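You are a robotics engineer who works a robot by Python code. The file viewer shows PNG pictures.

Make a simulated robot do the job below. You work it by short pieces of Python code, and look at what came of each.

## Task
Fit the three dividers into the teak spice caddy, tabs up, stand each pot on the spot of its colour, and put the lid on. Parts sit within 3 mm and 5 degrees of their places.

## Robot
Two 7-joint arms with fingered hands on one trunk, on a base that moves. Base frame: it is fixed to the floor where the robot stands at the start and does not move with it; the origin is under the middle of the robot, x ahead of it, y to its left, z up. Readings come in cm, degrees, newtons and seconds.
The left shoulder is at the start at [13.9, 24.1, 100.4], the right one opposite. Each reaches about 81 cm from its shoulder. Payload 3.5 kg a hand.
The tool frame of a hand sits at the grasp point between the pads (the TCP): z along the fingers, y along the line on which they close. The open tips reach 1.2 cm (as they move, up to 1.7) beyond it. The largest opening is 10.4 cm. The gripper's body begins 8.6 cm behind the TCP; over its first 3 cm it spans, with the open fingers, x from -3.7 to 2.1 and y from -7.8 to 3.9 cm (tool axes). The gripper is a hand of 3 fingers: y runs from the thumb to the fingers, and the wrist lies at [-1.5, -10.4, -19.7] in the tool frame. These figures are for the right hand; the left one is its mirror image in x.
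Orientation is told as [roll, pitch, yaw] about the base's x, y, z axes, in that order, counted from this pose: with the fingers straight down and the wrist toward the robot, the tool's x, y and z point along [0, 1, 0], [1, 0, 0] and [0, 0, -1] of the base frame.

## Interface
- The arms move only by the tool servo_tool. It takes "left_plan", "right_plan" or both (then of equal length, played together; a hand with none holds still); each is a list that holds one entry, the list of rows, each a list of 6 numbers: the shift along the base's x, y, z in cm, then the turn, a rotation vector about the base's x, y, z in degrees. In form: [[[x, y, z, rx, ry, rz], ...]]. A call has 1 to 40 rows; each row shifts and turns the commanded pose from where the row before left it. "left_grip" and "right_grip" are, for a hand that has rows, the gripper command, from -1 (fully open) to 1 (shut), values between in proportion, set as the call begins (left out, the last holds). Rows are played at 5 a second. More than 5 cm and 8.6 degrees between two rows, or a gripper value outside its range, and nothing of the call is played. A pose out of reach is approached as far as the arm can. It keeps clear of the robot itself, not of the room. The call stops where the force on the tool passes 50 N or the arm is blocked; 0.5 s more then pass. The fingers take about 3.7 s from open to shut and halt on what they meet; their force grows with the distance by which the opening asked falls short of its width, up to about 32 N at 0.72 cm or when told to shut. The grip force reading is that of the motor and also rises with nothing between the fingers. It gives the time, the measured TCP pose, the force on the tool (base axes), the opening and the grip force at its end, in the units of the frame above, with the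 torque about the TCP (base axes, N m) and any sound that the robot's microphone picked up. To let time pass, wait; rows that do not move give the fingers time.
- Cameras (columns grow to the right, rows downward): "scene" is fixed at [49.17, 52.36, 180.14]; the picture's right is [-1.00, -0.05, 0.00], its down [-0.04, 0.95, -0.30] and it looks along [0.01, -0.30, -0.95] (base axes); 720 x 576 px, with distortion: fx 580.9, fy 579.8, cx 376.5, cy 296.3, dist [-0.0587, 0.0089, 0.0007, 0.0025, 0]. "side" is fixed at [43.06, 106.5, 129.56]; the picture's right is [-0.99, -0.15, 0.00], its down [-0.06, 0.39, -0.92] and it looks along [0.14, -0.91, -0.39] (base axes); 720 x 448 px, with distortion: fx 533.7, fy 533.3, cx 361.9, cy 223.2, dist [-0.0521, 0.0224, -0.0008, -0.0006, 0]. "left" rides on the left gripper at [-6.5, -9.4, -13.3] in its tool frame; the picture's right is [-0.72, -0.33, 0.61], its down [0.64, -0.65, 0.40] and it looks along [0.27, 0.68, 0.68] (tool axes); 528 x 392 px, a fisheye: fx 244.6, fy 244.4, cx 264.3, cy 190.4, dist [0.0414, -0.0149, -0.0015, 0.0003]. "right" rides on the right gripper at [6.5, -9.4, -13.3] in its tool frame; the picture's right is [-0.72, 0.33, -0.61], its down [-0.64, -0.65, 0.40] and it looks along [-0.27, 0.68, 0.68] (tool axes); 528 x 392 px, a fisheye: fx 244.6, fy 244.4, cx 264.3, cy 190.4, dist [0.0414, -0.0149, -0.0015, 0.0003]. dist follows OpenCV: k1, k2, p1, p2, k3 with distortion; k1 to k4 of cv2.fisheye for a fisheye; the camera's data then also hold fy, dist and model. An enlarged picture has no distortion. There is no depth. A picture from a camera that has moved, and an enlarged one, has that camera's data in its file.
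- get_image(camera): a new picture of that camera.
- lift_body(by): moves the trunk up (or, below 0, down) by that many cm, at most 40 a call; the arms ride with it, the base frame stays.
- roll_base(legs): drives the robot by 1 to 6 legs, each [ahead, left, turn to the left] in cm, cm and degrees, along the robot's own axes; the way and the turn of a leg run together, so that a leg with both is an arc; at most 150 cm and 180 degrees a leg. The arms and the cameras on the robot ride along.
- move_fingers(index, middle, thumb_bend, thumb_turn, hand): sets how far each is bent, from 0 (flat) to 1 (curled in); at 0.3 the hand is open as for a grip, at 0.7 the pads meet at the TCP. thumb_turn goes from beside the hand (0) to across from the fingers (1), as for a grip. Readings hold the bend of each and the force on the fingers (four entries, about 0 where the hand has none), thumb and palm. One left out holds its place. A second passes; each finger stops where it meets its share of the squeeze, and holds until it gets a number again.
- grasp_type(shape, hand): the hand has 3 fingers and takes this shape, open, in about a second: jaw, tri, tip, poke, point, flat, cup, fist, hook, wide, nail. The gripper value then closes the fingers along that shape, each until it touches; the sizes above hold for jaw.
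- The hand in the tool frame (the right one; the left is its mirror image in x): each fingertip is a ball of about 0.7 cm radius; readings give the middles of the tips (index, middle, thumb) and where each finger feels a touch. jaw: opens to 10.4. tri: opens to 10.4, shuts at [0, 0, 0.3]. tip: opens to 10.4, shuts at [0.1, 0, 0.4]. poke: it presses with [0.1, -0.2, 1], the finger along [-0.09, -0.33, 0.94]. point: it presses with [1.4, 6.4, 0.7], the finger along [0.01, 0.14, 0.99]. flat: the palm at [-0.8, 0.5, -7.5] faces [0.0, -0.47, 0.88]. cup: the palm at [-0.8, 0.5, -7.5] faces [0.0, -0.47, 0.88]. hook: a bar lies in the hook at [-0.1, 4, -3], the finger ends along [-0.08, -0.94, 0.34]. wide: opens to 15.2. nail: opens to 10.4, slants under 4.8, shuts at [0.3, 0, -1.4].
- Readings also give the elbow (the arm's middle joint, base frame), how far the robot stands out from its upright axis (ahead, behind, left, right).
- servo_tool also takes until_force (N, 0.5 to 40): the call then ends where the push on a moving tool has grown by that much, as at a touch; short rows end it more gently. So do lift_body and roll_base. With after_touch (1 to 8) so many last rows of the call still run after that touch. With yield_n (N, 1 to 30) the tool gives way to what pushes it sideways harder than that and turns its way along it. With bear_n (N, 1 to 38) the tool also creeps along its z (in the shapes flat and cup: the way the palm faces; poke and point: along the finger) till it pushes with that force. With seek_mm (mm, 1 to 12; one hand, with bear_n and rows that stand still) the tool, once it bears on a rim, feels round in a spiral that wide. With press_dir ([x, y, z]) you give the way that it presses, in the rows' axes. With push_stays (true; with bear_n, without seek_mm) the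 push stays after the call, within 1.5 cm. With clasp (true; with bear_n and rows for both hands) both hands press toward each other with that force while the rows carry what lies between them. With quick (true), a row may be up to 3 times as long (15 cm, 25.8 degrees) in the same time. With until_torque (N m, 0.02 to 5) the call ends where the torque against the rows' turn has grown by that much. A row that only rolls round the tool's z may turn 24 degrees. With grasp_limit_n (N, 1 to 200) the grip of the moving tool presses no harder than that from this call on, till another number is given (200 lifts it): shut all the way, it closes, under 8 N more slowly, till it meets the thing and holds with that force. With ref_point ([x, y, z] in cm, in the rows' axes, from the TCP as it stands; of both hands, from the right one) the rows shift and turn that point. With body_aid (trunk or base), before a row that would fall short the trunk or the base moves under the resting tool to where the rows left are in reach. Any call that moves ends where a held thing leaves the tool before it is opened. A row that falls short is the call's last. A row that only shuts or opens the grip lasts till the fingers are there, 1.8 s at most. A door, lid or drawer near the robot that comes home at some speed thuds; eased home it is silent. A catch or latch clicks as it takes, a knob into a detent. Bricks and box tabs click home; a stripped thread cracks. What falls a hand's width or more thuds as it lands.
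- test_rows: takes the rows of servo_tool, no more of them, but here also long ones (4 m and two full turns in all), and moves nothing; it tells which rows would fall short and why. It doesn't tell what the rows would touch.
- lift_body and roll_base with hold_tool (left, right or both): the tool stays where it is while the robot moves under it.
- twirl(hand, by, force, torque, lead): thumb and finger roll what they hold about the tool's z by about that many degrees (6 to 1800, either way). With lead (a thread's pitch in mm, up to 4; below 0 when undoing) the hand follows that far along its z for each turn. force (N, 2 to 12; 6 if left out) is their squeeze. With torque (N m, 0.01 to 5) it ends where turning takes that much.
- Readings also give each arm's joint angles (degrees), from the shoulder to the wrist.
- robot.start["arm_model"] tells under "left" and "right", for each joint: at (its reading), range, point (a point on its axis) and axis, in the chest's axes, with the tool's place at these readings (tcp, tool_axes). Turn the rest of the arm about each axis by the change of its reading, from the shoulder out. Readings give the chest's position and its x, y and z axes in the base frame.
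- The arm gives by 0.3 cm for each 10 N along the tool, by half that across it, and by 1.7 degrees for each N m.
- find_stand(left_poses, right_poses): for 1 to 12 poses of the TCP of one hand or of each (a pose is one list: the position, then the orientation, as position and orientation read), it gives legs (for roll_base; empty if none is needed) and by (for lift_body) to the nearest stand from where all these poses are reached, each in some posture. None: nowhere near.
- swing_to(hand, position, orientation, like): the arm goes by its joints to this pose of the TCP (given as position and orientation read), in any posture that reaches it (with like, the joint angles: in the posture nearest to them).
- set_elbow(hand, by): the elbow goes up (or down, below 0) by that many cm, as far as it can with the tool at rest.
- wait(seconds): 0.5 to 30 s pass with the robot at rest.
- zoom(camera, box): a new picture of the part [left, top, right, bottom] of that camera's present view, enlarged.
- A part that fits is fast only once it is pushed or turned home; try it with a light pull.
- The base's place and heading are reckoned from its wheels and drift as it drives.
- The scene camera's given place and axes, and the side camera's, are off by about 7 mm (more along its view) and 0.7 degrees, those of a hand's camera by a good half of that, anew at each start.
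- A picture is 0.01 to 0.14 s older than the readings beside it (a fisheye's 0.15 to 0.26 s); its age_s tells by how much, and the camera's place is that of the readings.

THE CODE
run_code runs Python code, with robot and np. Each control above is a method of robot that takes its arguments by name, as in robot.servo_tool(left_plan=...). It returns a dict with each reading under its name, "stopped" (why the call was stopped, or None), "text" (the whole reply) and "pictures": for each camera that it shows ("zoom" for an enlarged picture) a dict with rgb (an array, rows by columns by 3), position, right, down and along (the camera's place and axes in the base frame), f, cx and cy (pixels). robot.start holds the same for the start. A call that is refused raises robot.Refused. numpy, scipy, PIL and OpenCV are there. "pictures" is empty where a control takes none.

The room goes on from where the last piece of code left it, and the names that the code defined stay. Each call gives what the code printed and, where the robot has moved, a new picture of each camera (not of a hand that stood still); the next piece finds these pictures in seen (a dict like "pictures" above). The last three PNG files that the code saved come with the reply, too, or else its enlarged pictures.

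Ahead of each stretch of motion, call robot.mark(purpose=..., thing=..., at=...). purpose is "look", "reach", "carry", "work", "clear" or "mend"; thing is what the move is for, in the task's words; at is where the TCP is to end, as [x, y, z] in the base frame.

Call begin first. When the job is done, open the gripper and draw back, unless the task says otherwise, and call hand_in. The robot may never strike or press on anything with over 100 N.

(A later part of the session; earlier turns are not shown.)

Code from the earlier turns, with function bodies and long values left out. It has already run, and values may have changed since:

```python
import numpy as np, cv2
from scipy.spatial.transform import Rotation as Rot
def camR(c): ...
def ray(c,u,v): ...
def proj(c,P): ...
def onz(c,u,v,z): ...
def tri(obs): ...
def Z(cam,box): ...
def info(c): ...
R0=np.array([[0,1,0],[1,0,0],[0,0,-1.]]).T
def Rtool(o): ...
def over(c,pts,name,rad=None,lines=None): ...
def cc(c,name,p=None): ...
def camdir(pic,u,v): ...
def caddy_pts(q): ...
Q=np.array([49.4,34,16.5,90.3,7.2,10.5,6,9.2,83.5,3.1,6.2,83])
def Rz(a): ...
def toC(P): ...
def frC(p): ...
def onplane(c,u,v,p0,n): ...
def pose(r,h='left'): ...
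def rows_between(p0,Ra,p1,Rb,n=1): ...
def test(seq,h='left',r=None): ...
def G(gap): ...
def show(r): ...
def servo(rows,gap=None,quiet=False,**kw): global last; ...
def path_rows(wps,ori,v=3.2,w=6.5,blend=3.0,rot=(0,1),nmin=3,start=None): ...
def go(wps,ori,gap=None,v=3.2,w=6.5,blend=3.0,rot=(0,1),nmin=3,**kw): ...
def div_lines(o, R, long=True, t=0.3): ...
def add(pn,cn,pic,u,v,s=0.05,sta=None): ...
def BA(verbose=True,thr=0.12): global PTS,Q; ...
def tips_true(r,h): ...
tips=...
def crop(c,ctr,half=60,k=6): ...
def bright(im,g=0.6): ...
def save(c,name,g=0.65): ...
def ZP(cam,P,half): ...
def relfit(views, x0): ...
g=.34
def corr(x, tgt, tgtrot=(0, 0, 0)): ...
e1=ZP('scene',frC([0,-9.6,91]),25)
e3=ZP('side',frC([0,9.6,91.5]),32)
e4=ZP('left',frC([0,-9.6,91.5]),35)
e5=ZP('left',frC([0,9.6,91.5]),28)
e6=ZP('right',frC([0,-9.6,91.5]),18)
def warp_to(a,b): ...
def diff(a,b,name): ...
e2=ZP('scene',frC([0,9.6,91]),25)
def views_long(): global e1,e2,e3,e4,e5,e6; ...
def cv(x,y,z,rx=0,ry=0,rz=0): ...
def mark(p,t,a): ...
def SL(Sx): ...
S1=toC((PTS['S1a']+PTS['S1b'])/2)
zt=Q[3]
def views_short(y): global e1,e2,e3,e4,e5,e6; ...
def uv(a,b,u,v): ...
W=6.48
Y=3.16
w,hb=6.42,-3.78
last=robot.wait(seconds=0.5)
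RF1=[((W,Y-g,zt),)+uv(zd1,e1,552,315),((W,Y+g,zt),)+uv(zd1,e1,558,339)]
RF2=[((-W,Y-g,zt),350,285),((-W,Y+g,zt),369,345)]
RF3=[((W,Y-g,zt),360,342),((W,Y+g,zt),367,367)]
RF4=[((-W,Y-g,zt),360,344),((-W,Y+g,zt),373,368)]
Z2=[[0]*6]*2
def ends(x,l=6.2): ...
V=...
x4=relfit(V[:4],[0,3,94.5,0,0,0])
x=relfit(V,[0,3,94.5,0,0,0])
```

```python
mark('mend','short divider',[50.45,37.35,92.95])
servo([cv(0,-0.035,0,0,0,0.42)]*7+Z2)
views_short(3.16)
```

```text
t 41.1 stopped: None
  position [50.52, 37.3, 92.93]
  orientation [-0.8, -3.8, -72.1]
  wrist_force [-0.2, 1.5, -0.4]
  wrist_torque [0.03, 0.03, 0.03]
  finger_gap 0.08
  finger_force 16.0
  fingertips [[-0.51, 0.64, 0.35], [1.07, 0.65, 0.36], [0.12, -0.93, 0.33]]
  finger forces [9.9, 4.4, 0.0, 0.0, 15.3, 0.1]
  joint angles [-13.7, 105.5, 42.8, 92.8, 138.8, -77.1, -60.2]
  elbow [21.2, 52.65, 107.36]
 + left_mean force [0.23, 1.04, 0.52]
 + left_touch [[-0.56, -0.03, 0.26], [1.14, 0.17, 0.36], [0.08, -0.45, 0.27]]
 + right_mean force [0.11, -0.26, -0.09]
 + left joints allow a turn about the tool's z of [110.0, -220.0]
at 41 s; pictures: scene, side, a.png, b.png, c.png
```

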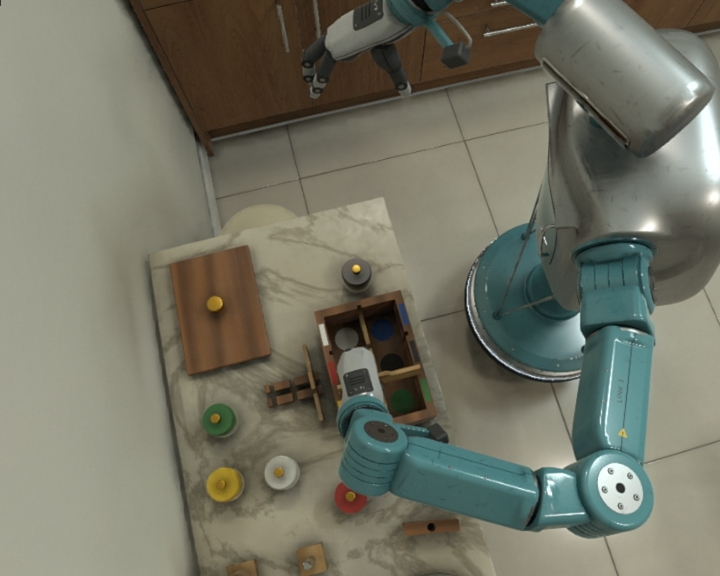

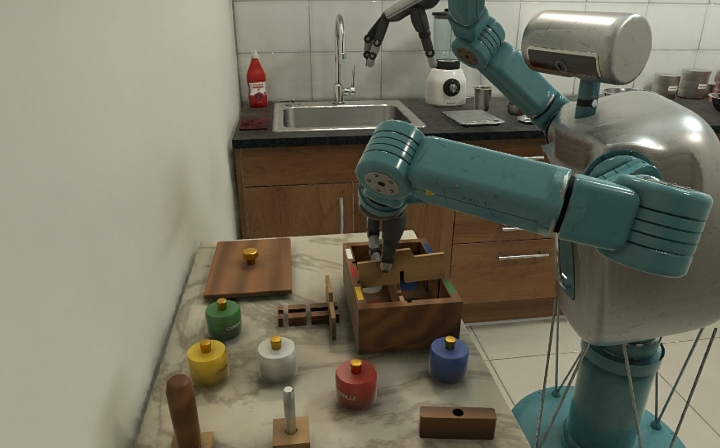

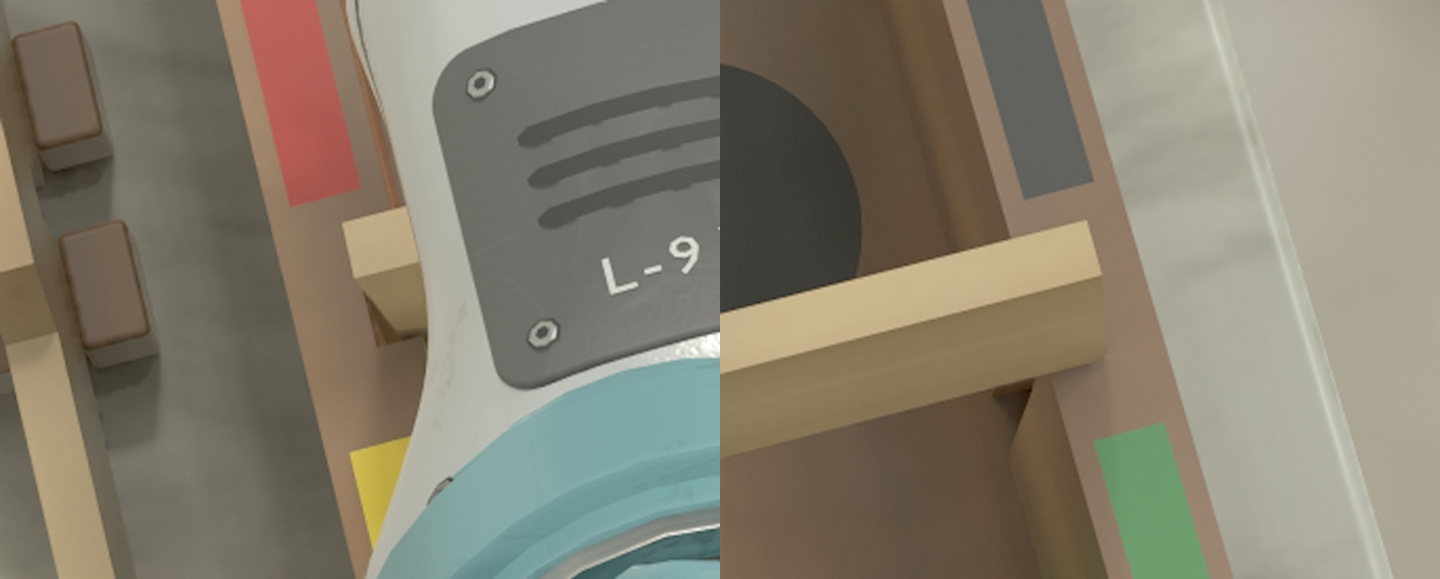

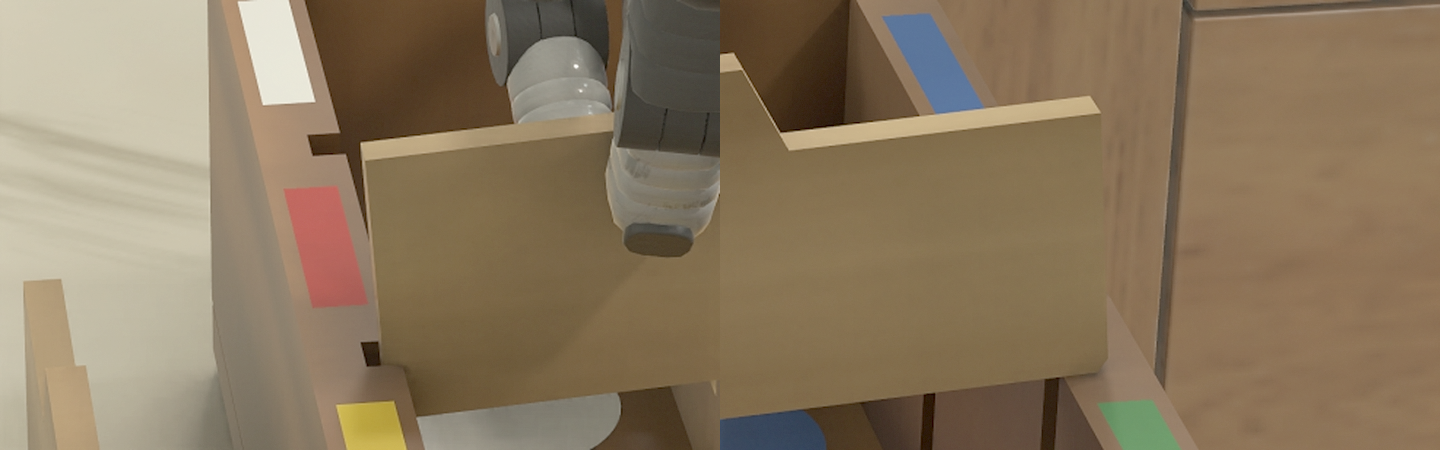

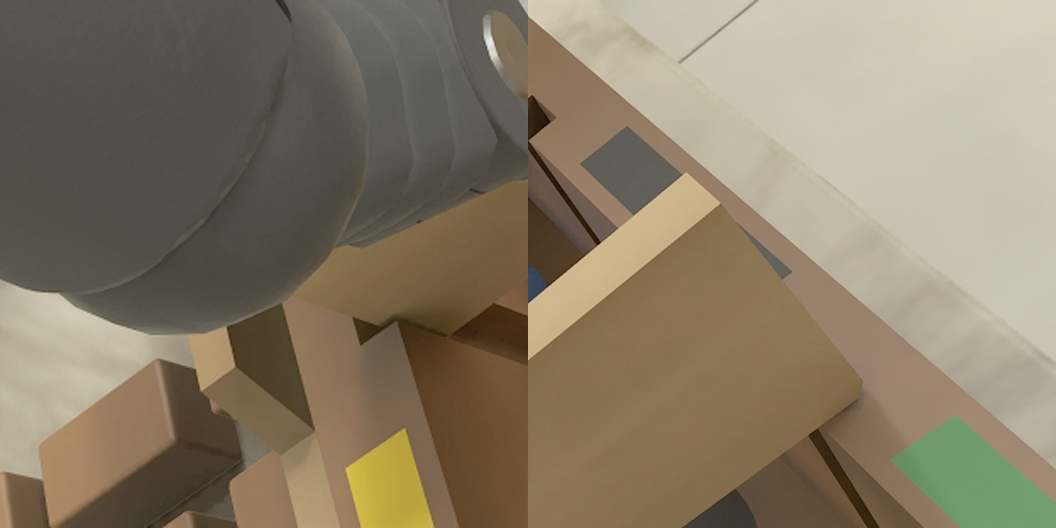

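```python
V=[
(e1,'scene',RF1,[((w,-.3,0),342,223),((w,.3,0),356,278)]),
(e2,'scene',RF2,[((-w,-.3,0),367,220),((-w,.3,0),382,275),((-w,.3,hb),385,356)]),
(e3,'side',RF3,[((w,-.3,0),361,142),((w,.3,0),367,160)]),
(e4,'side',RF4,[((-w,-.3,0),369,96),((-w,.3,0),380,112),((-w,.3,hb),387,358)]),
(e6,'left',[],[((-w,-.3,0),157,173),((-w,.3,0),194,203),((-w,.3,hb),335,381)])]
x4=relfit(V[:4],[0,3,94.5,0,0,0]);x=relfit(V,[0,3,94.5,0,0,0]);ends(x4);ends(x);print(toC(last['left_position']))
e7=ZP('right',frC([-6.2,3.16,91]),14);save(e7,'a.png')
```

```text
scene ref shift [-0.01 -0.03  0.  ]
scene ref shift [-0.  0.  0.]
side ref shift [-0.   -0.01  0.01]
side ref shift [ 0.02  0.   -0.01]
pose [0.055, 3.033, 93.548, 4.018, 4.14, -1.108] res [0.02 0.01 0.   0.01 0.02 0.01 0.03 0.01 0.01 0.01]
scene ref shift [-0.01 -0.03  0.  ]
scene ref shift [-0.  0.  0.]
side ref shift [-0.   -0.01  0.01]
side ref shift [ 0.02  0.   -0.01]
pose [0.062, 3.042, 93.539, 4.191, 4.045, -1.181] res [0.01 0.01 0.02 0.01 0.03 0.01 0.04 0.03 0.04 0.02 0.04 0.05 0.06]
bottom ends [ 5.95  3.21 89.14] [-6.41  3.42 90.04]
bottom ends [ 5.97  3.22 89.14] [-6.4   3.45 90.02]
[ 2.5   2.99 92.93]
Traceback (most recent call last):
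  File "code47", line 9, in <module>
    e7=ZP('right',frC([-6.2,3.16,91]),14);save(e7,'a.png')
  File "code20", line 5, in ZP
    return Z(cam,[max(0,int(u-half)),max(0,int(v-hv)),min(W,int(u+half)),min(H,int(v+hv))])
  File "code2", line 37, in Z
    return robot.zoom(camera=cam,box=list(box))['pictures']['zoom']
           ~~~~~~~~~~^^^^^^^^^^^^^^^^^^^^^^^^^^
Refused: -4 is not a number from 0 to 528
at 41 s; pictures: none, as the robot has not moved
```

```python
d=corr(x4,[0.13,3.10,93.75],(1,2,0.3));print(d)
servo([d/6]*6+Z2)
views_short(3.16)
```

```text
[ 0.06  0.12  0.3  -2.24 -2.93  1.44]
t 42.8 stopped: None
  position [50.48, 37.3, 93.24]
  orientation [1.1, -6.9, -70.5]
  wrist_force [-0.8, 0.4, -0.2]
  wrist_torque [0.05, 0.05, -0.04]
  finger_gap 0.02
  finger_force 16.2
  fingertips [[-0.63, 0.53, 0.46], [1.25, 0.74, 0.41], [-0.09, -1.04, 0.31]]
  finger forces [9.0, 5.4, 0.0, 0.0, 14.8, 0.1]
  joint angles [-12.1, 102.1, 43.2, 94.6, 137.9, -75.2, -59.5]
  elbow [19.74, 52.98, 106.43]
 + left_mean force [-1.51, 0.49, -0.97]
 + left_touch [[-0.59, 0.09, 0.45], [1.21, 0.25, 0.33], [-0.01, -0.54, 0.31]]
 + right_mean force [-0.44, -0.2, 0.4]
 + left joints allow a turn about the tool's z of [120.0, -230.0]
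at 43 s; pictures: scene, left, side, a.png, b.png, c.png
```

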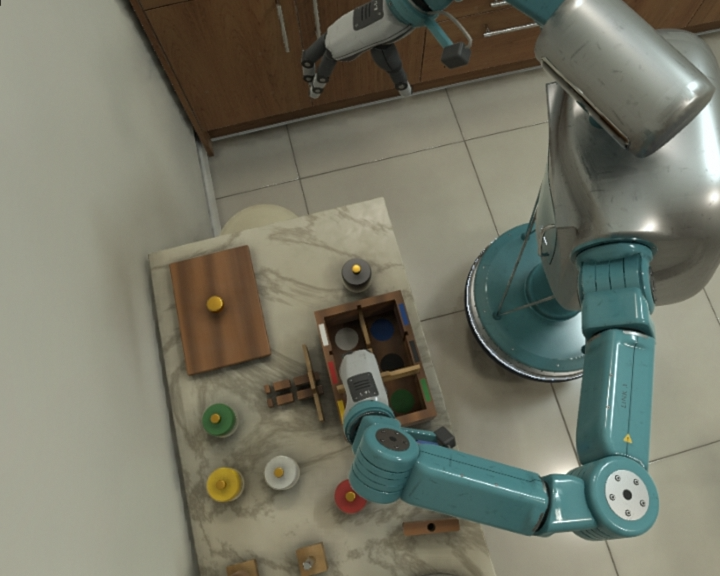

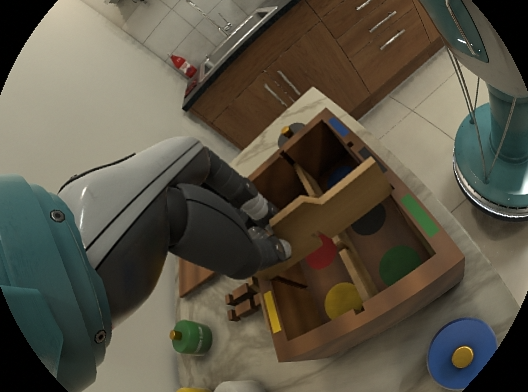

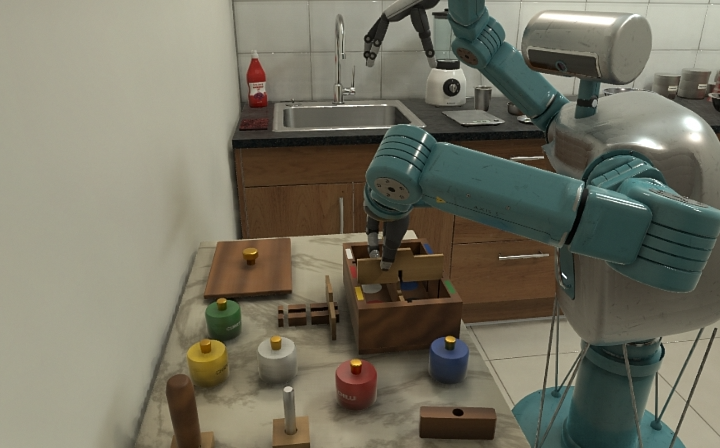

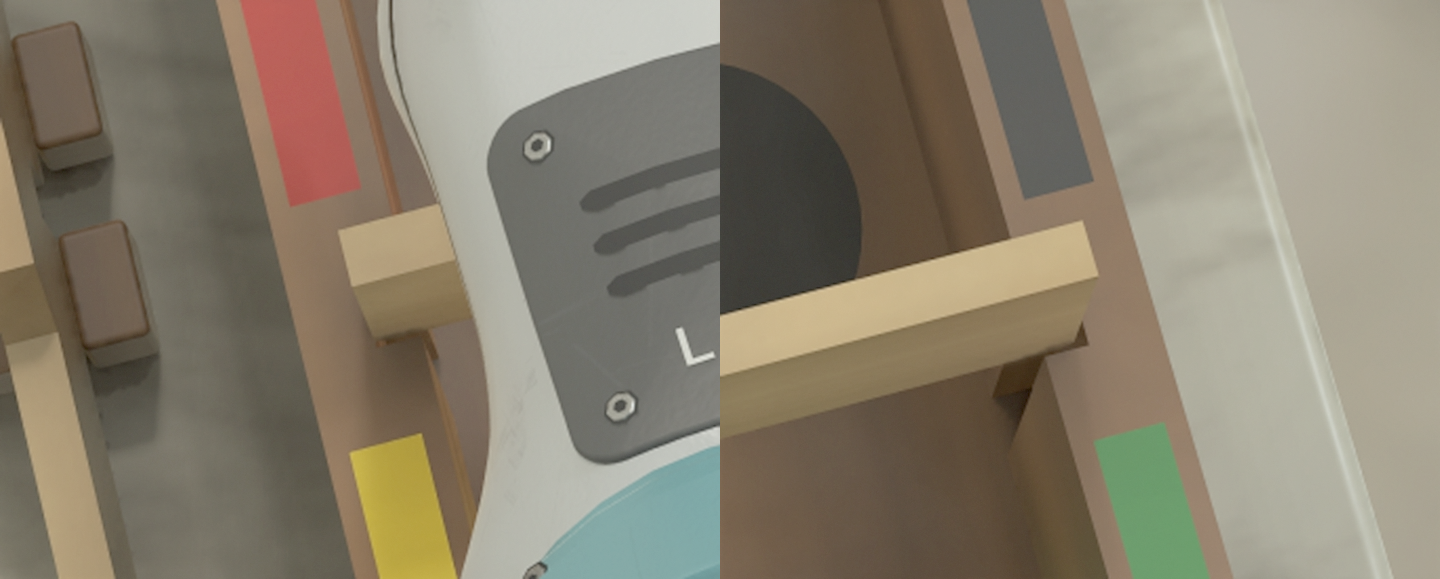

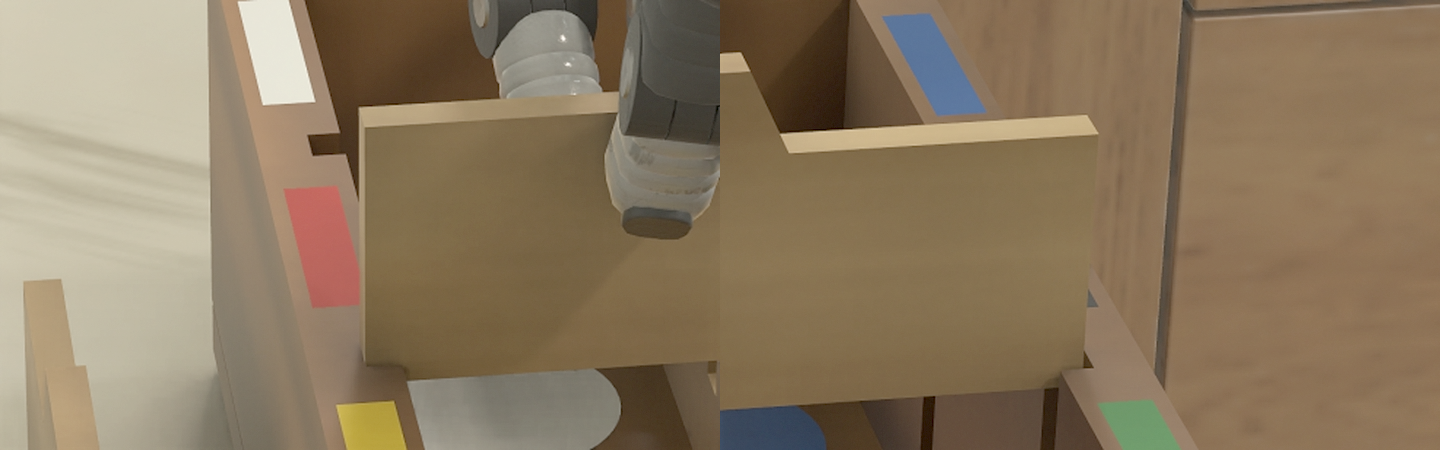

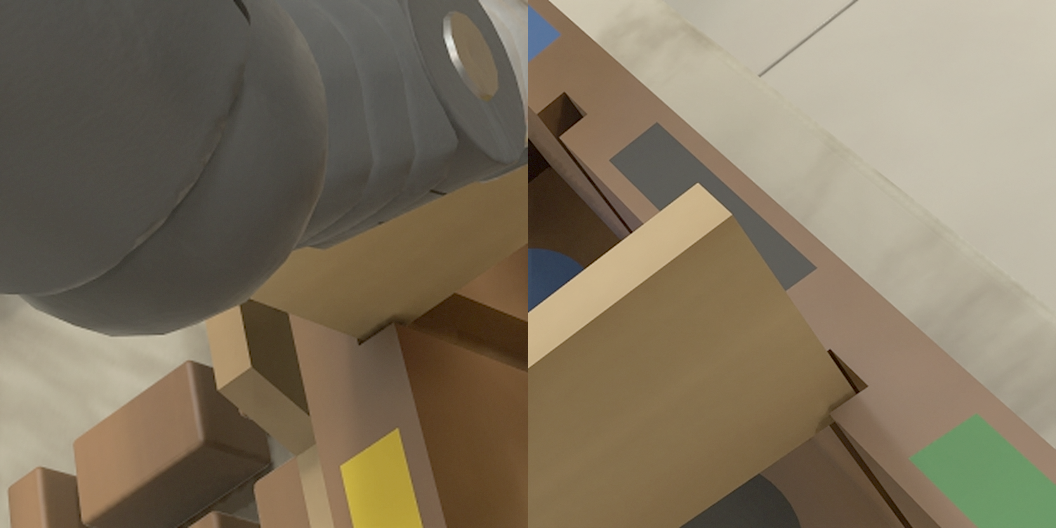

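```python
mark('work','short divider',[50.4,37.35,86.85])
servo([cv(-0.025,0.025,-0.4,-0.25,0,-0.2)]*3+[cv(0,0,-0.4)]*11+[cv(0,0,-0.2)]*7,until_force=6)
k1=Z('scene',[310,300,440,440]); k2=Z('side',[340,215,470,320]);k3=Z('left',[220,110,440,330]);save(k1,'a.png');save(k2,'b.png');save(k3,'c.png')
```

```text
t 47.5 stopped: stopped in row 21 (left hand): the force on the tool changed by as much as was asked; the commanded pose now lies on the row's line, as far along as the tool got
  position [50.5, 37.48, 87.08]
  orientation [1.5, -7.5, -71.1]
  wrist_force [0.6, -0.5, 1.2]
  wrist_torque [-0.01, 0.02, 0.0]
  finger_gap 0.03
  finger_force 15.9
  fingertips [[-0.7, 0.5, 0.37], [1.25, 0.74, 0.41], [-0.09, -1.04, 0.31]]
  finger forces [10.0, 5.2, 0.1, 0.1, 15.5, 0.0]
  joint angles [-17.1, 98.8, 39.4, 97.7, 136.1, -68.1, -65.5]
  elbow [19.38, 53.46, 104.33]
 + left_touch [[-0.71, 0.08, 0.41], [1.18, 0.28, 0.3], [-0.02, -0.53, 0.26]]
 + left joints allow a turn about the tool's z of [130.0, -230.0]
 + stopped in row 21 (left hand) the force on the tool changed by as much as was asked; the commanded pose now lies on the row's line, as far along as the tool got
at 48 s; pictures: scene, left, side, a.png, b.png, c.png
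```

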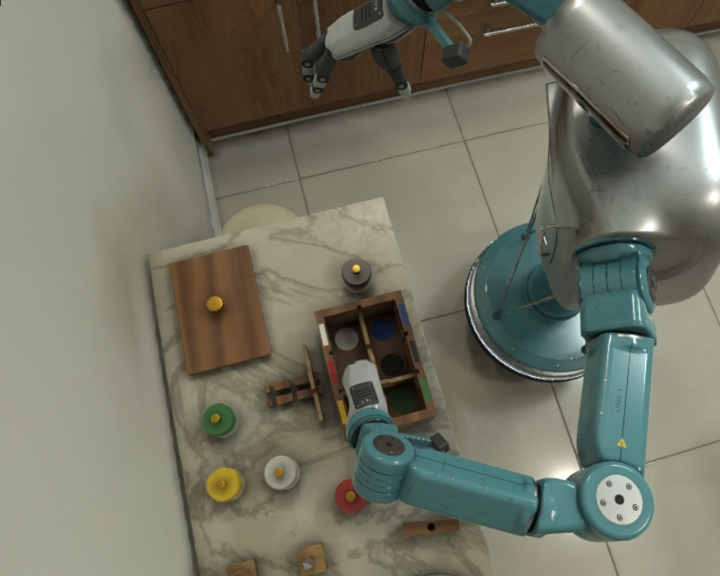

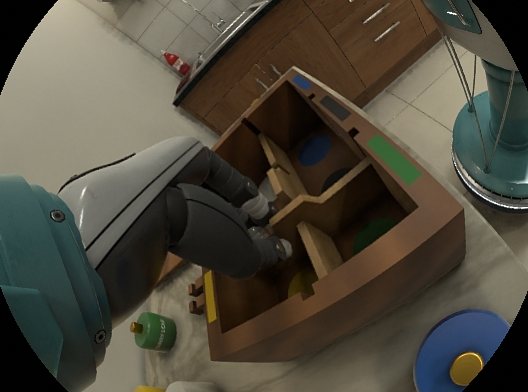

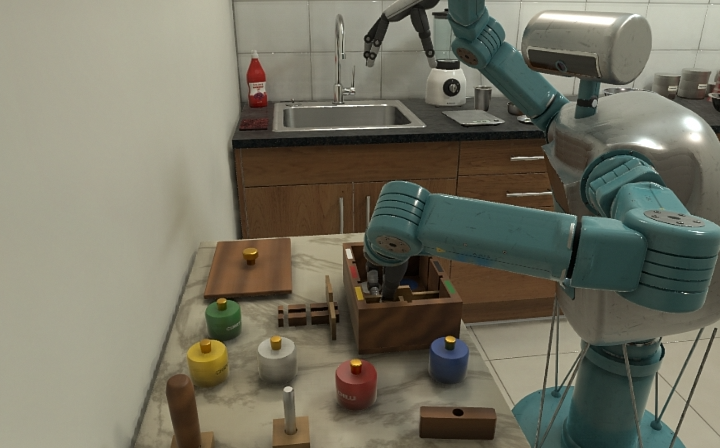

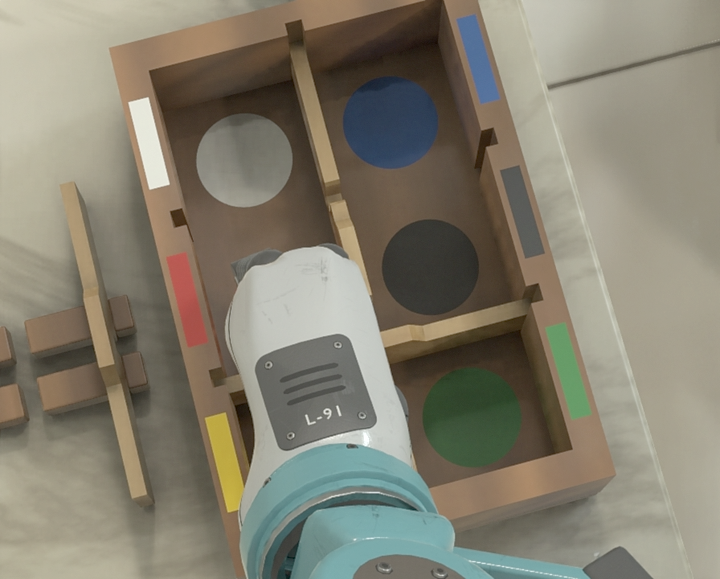

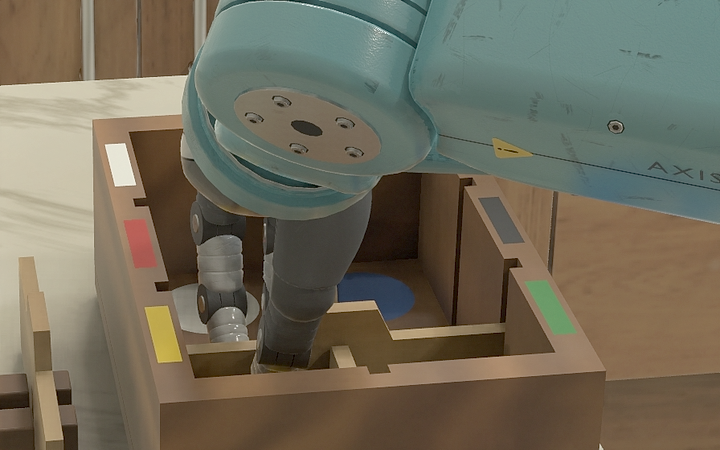

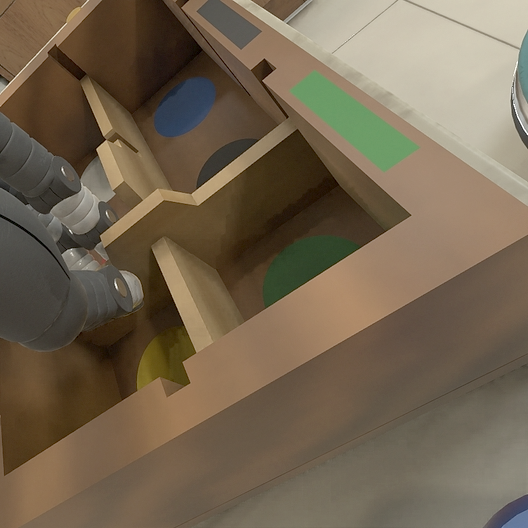

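```python
def RC(yaw,tilt=0,roll=0):
    # tool orientation: yaw in the caddy frame, tilt toward the fingers' side
    return Rz(Q[2]+yaw)@Rot.from_euler('y',tilt,degrees=True).as_matrix()@Rot.from_euler('x',roll,degrees=True).as_matrix()@R0
def go(wps,ori,gap=None,v=3.2,w=6.5,blend=3.0,rot=(0,1),nmin=3,settle=2,**kw):
    rows=list(path_rows(wps,ori,v,w,blend,rot,nmin)); rows+=[[0]*6]*min(settle,40-len(rows))
    return servo(rows,gap,**kw)
p=pose(last)[0]
mark('clear','short divider',[p[0],p[1],93])
servo([[0]*6],gap=1.65,quiet=True)
tg=frC([S1[0]+0.3,S1[1]-0.2,89.0])
mark('reach','second short divider',[tg[0],tg[1],86.9])
go([[p[0],p[1],93.8],[tg[0],tg[1],93.8],tg],RC(0,8),blend=2.5,v=2.6,w=8.4,rot=(0.24,0.88))
print(toC(last['left_position']))
k1=ZP('side',tg+[-1,0,0],60);over(cc(k1,'side'),tips(last,'left'),'a.png',.7,SL(S1))
k2=Z('left',[220,160,380,320]);over(cc(k2,'left'),tips(last,'left'),'b.png',.7,SL(S1))
k3=Z('side',[340,235,470,320]);over(cc(k3,'side'),[],'c.png',.7,div_lines(frC([0,Y,87.39]),Rz(Q[2]),False)+div_lines(frC([0,0,87.39]),Rz(Q[2]+90)))
```

```text
t 54.1 stopped: None
  position [59.32, 36.37, 88.97]
  orientation [-0.1, 7.7, 16.9]
  wrist_force [-1.3, 0.2, -0.1]
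  wrist_torque [-0.01, 0.0, -0.01]
  finger_gap 1.57
  finger_force 0.0
  fingertips [[-0.6, 1.51, 0.4], [1.13, 1.63, 0.31], [-0.04, -1.63, 0.31]]
  finger forces [0.1, 0.0, 0.0, 0.0, 0.1, 0.1]
  joint angles [-10.9, 129.9, 26.3, 103.6, 96.2, -54.4, 56.7]
  elbow [26.75, 46.18, 116.51]
 + left_mean force [-0.55, -0.1, -0.26]
 + right_mean force [-0.14, 0.17, -0.36]
 + left joints allow a turn about the tool's z of [120.0, -90.0]
[10.66 -0.44 88.97]
at 54 s; pictures: scene, left, side, a.png, b.png, c.png
```

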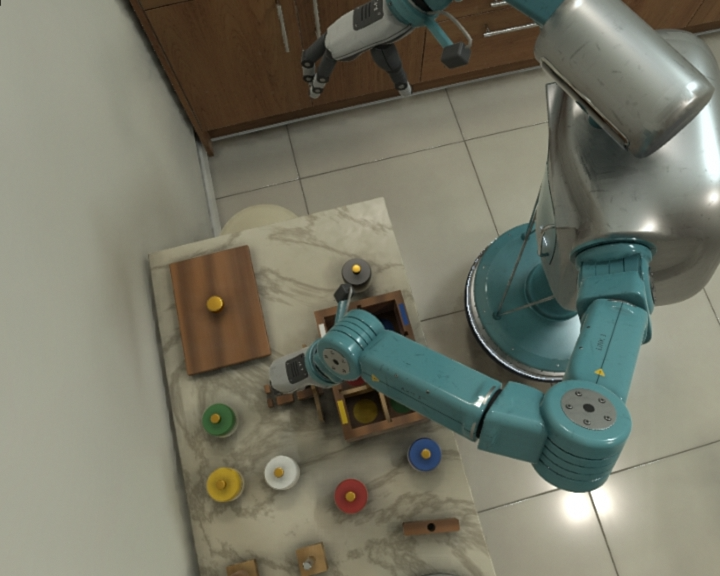

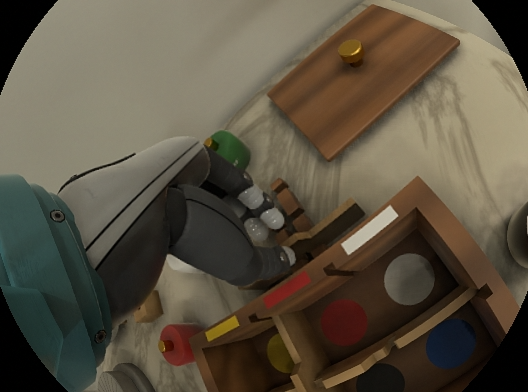

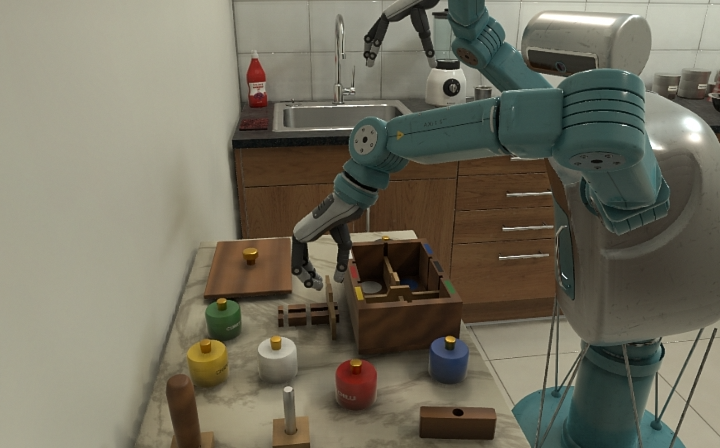

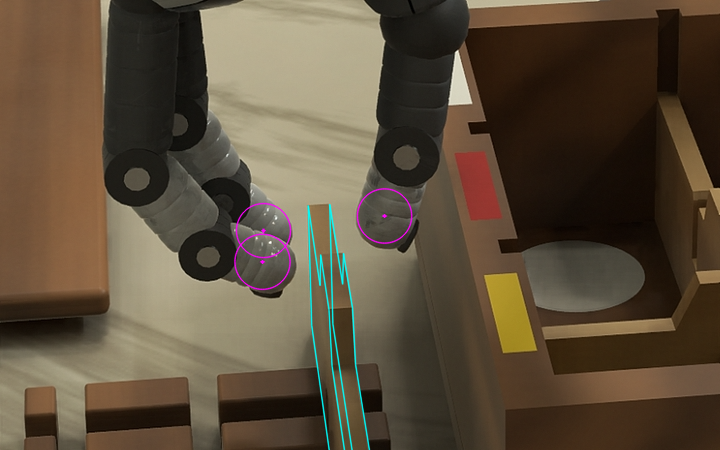

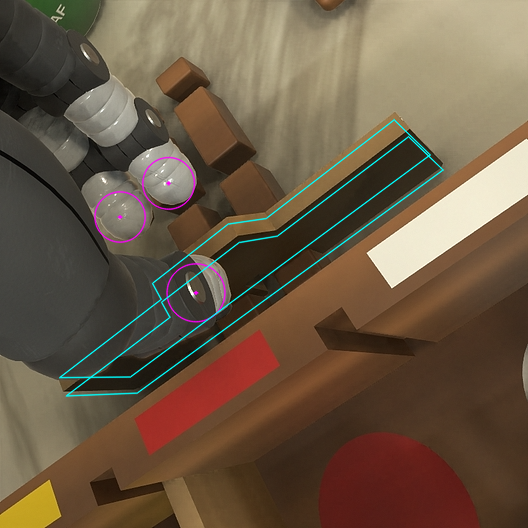

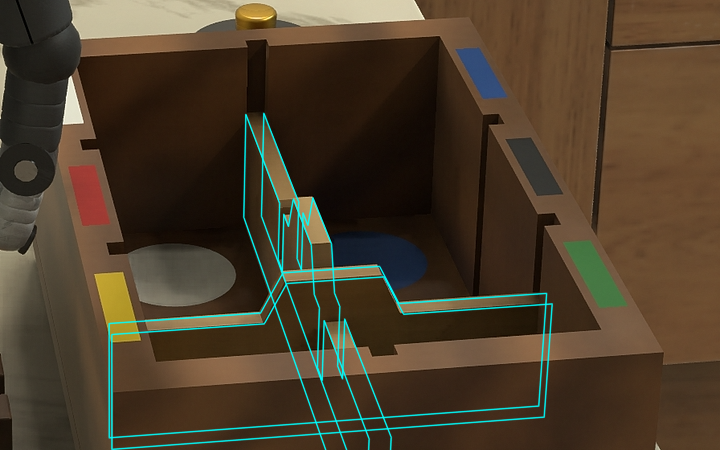

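```python
servo([cv(0,.04,-.5),cv(0,.04,-.6),cv(0,0,-.6),cv(0,0,-.37)],until_force=4)
print(toC(last['left_position']))
if not last['stopped']: servo([[0]*6]*5,gap=0,grasp_limit_n=14)
k1=ZP('side',pose(last)[0]+[-1,0,0],60);over(cc(k1,'side'),tips(last,'left'),'a.png',.7,SL(S1))
k2=Z('left',[220,160,380,320]);over(cc(k2,'left'),tips(last,'left'),'b.png',.7,SL(S1))
```

```text
t 55.5 stopped: None
  position [59.22, 36.46, 86.95]
  orientation [0.0, 7.7, 16.6]
  wrist_force [-0.4, 0.9, 0.4]
  wrist_torque [0.01, -0.01, -0.01]
  finger_gap 1.57
  finger_force 0.1
  fingertips [[-0.6, 1.51, 0.4], [1.13, 1.63, 0.31], [-0.04, -1.63, 0.31]]
  finger forces [0.0, 0.1, 0.0, 0.0, 0.0, 0.0]
  joint angles [-12.9, 129.6, 25.3, 104.5, 93.5, -52.0, 58.9]
  elbow [26.97, 46.3, 115.94]
 + left joints allow a turn about the tool's z of [120.0, -90.0]
[10.59 -0.32 86.95]
t 57.4 stopped: None
  position [59.24, 36.47, 86.95]
  orientation [-0.1, 7.6, 16.8]
  wrist_force [1.6, -0.3, -0.5]
  wrist_torque [0.01, -0.05, 0.04]
  finger_gap 0.0
  finger_force 13.6
  fingertips [[-0.71, 0.61, 0.45], [1.09, 0.73, 0.5], [0.04, -0.99, 0.27]]
  finger forces [9.6, 4.9, 0.1, 0.0, 13.6, 0.1]
  joint angles [-12.9, 129.6, 25.2, 104.6, 93.4, -51.9, 59.0]
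  elbow [26.97, 46.3, 115.94]
 + left_mean force [0.29, 0.06, 0.01]
 + left_touch [[-0.74, 0.16, 0.49], [1.05, 0.15, 0.43], [-0.02, -0.36, 0.18]]
 + right_mean force [-0.02, 0.07, 0.06]
 + left joints allow a turn about the tool's z of [120.0, -90.0]
at 57 s; pictures: scene, left, side, a.png, b.png
```

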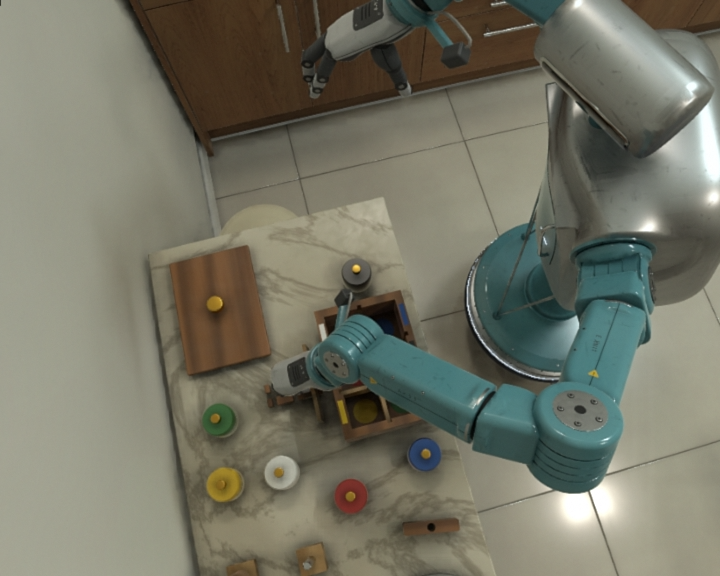

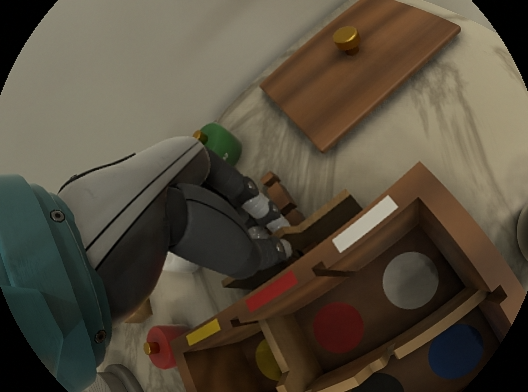

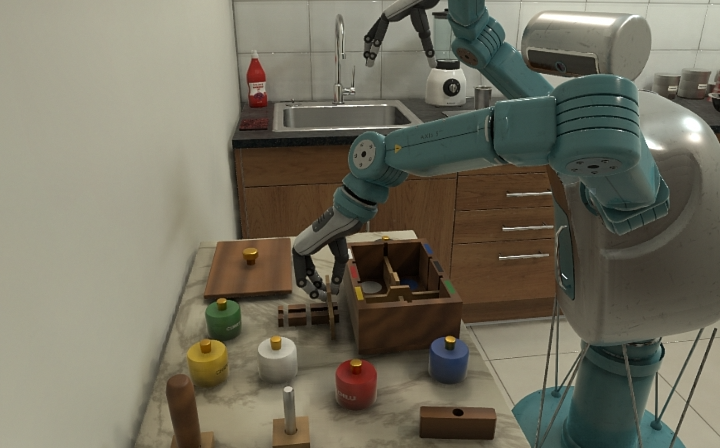

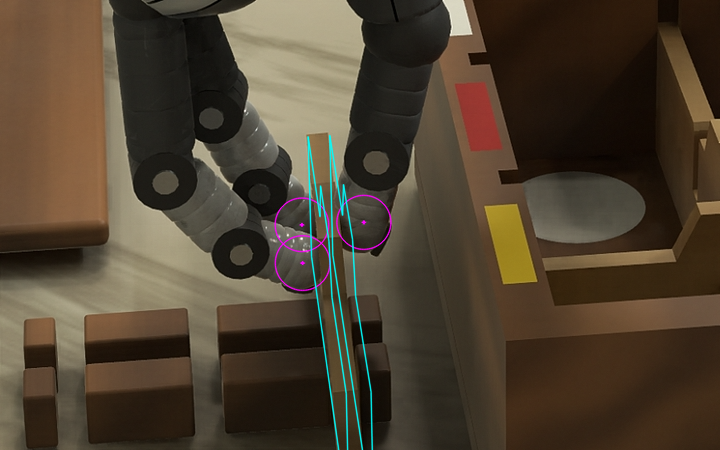

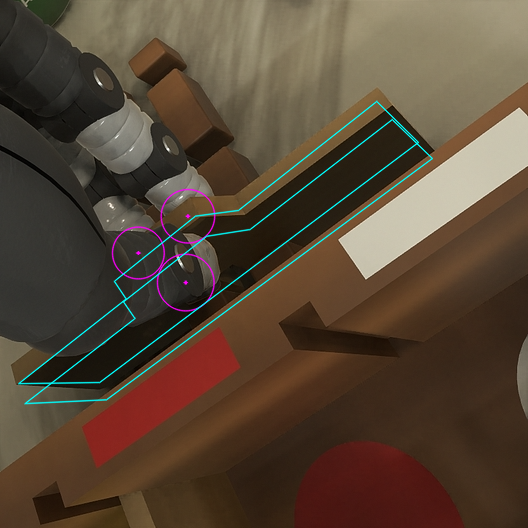

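```python
p=pose(last)[0]; tg=frC([-0.2,-3.16-0.1,95.35])
mark('carry','second short divider',[tg[0],tg[1],88.7])
go([[p[0],p[1],97],[tg[0],tg[1],97],tg],RC(-89.7,2),rot=(0.38,0.97),blend=2.0,v=2.6,w=8,settle=3)
print(toC(last['left_position']))
views_short(-3.16)
```

```text
t 63.5 stopped: None
  position [49.98, 30.39, 95.34]
  orientation [-0.1, 2.2, -72.9]
  wrist_force [-0.4, -0.2, -0.7]
  wrist_torque [0.0, 0.01, 0.01]
  finger_gap 0.09
  finger_force 13.7
  fingertips [[-0.69, 0.62, 0.43], [1.09, 0.73, 0.5], [0.02, -0.89, 0.25]]
  finger forces [9.3, 4.7, 0.0, 0.1, 14.0, 0.0]
  joint angles [-14.9, 112.9, 49.5, 101.5, 135.9, -73.3, -46.2]
  elbow [23.39, 50.88, 110.31]
 + left_mean force [-0.23, 0.2, 0.07]
 + left_touch [[-0.62, 0.17, 0.39], [1.14, 0.22, 0.37], [0.0, -0.4, 0.27]]
 + right_mean force [-0.14, 0.2, -0.65]
 + left joints allow a turn about the tool's z of [100.0, -180.0]
[-0.01 -3.48 95.34]
at 64 s; pictures: scene, left, side, a.png, b.png, c.png
```

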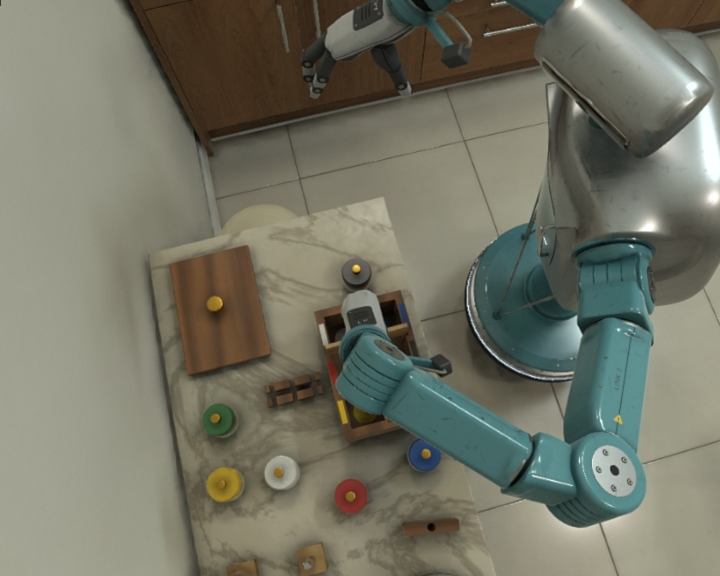

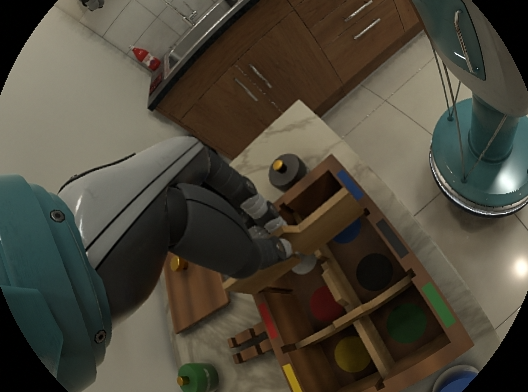

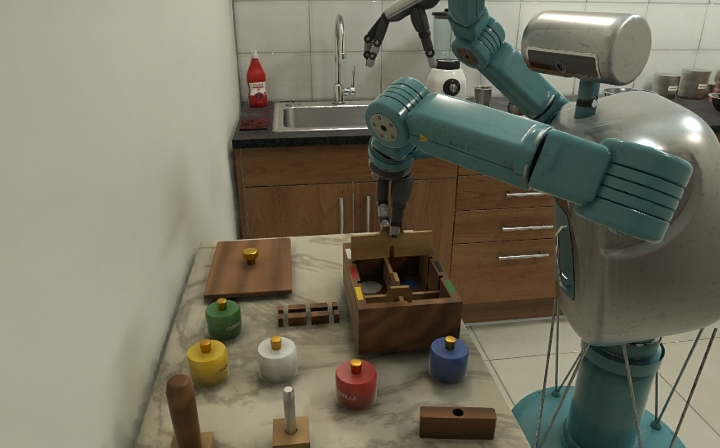

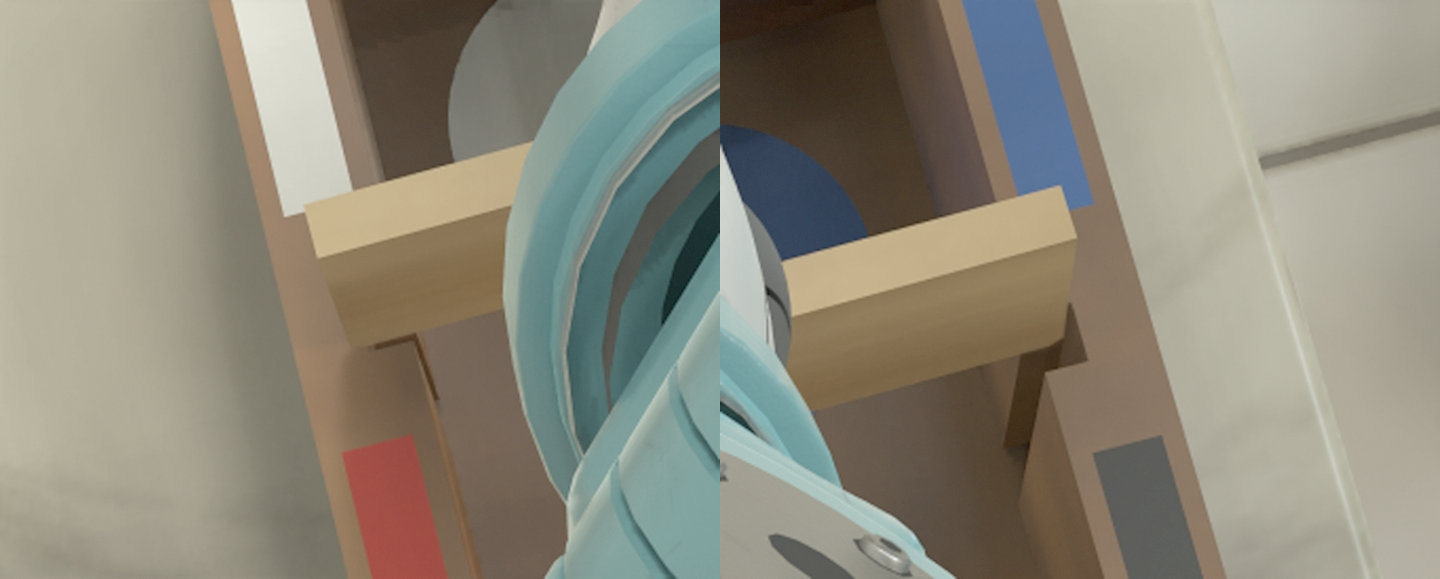

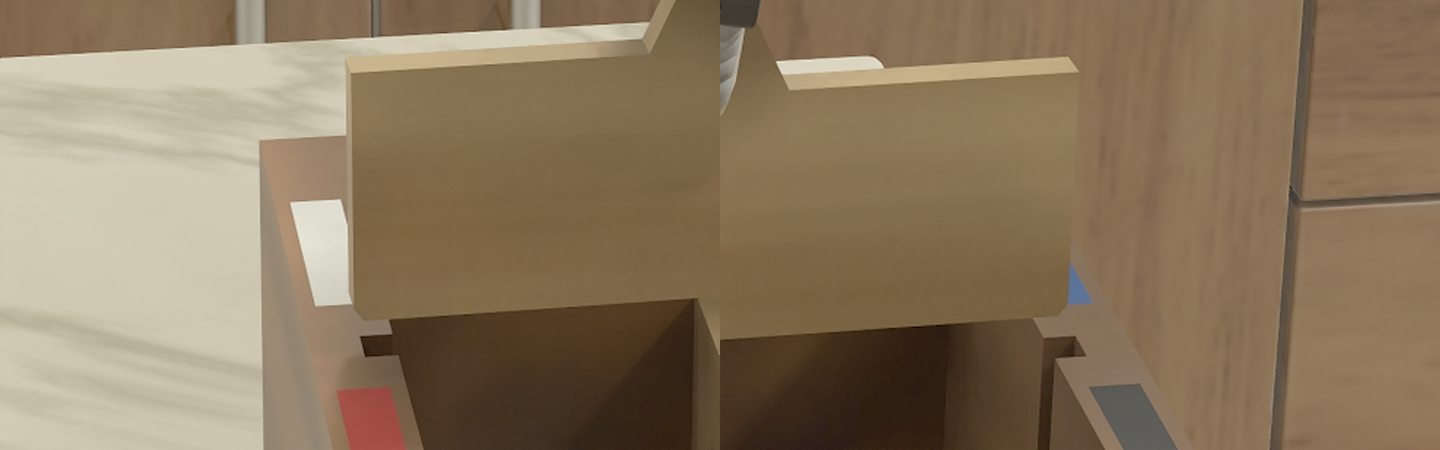

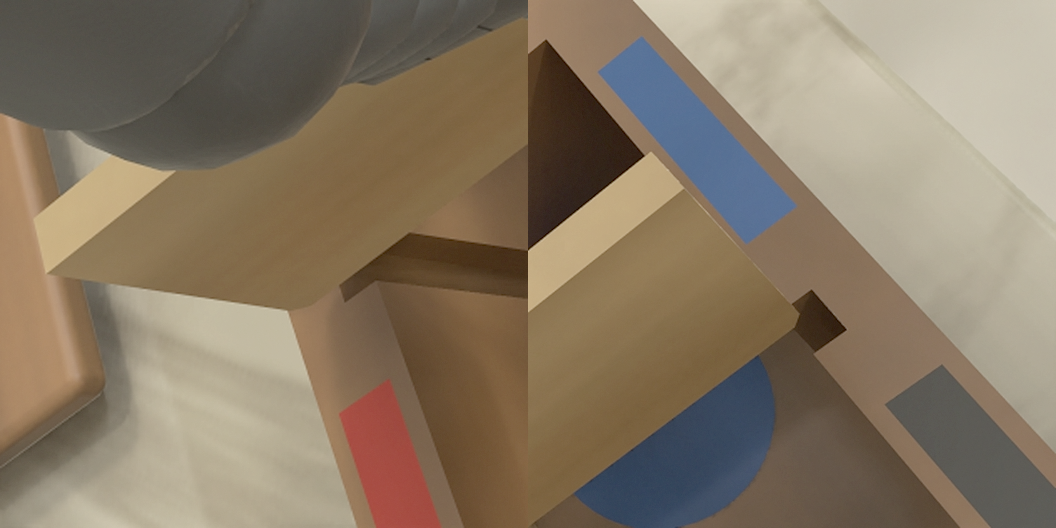

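```python
Y=-3.16
RF1=[((W,Y+g,zt),375,350)];RF2=[((-W,Y-g,zt),351,302),((-W,Y+g,zt),368,361)];RF3=[((W,Y-g,zt),359,337),((W,Y+g,zt),365,358)];RF4=[((-W,Y-g,zt),355,335),((-W,Y+g,zt),367,356)]
V=[
(e1,'scene',RF1,[((w,-.3,0),304,205),((w,.3,0),317,258)]),
(e2,'scene',RF2,[((-w,-.3,0),340,185),((-w,.3,0),356,238)]),
(e3,'side',RF3,[((w,-.3,0),346,59),((w,.3,0),351,73),((w,.3,hb),355,310)]),
(e4,'side',RF4,[((-w,-.3,0),347,57),((-w,.3,0),358.5,71),((-w,.3,hb),348,304)]),
(e6,'left',[((-W,Y-g,zt),284,290),((-W,Y+g,zt),319,330)],[((-w,-.3,0),123,152),((-w,.3,0),157,188),((-w,.3,hb),272,313)]),
(e5,'left',[((W,Y+g,zt),345,303)],[((w,-.3,0),33,219),((w,.3,0),46,273),((w,.3,hb),291,311),((w-.2,.3,hb-.2),310,305)])]
x4=relfit(V[:4],[0,Y,94.5,0,0,0]);x=relfit(V,[0,Y,94.5,0,0,0]);ends(x4);ends(x)
```

```text
scene ref shift [ 0.04 -0.01  0.  ]
scene ref shift [-0.02  0.02 -0.  ]
side ref shift [-0.01 -0.01  0.01]
side ref shift [ 0.03  0.01 -0.02]
pose [0.266, -3.288, 94.647, 3.661, 0.005, 0.956] res [0.05 0.05 0.01 0.   0.04 0.03 0.04 0.   0.01 0.01]
scene ref shift [ 0.04 -0.01  0.  ]
scene ref shift [-0.02  0.02 -0.  ]
side ref shift [-0.01 -0.01  0.01]
side ref shift [ 0.03  0.01 -0.02]
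left ref shift [-0.01  0.03 -0.02]
left ref shift [-0.14 -0.04 -0.1 ]
pose [0.25, -3.315, 94.629, 2.436, 0.028, 0.919] res [0.07 0.07 0.02 0.03 0.02 0.02 0.03 0.01 0.01 0.03 0.04 0.05 0.03 0.02 0.02 0.02 0.03]
bottom ends [ 6.46 -2.93 90.68] [-5.94 -3.14 90.67]
bottom ends [ 6.45 -3.05 90.65] [-5.95 -3.25 90.65]
at 64 s; pictures: none, as the robot has not moved
```

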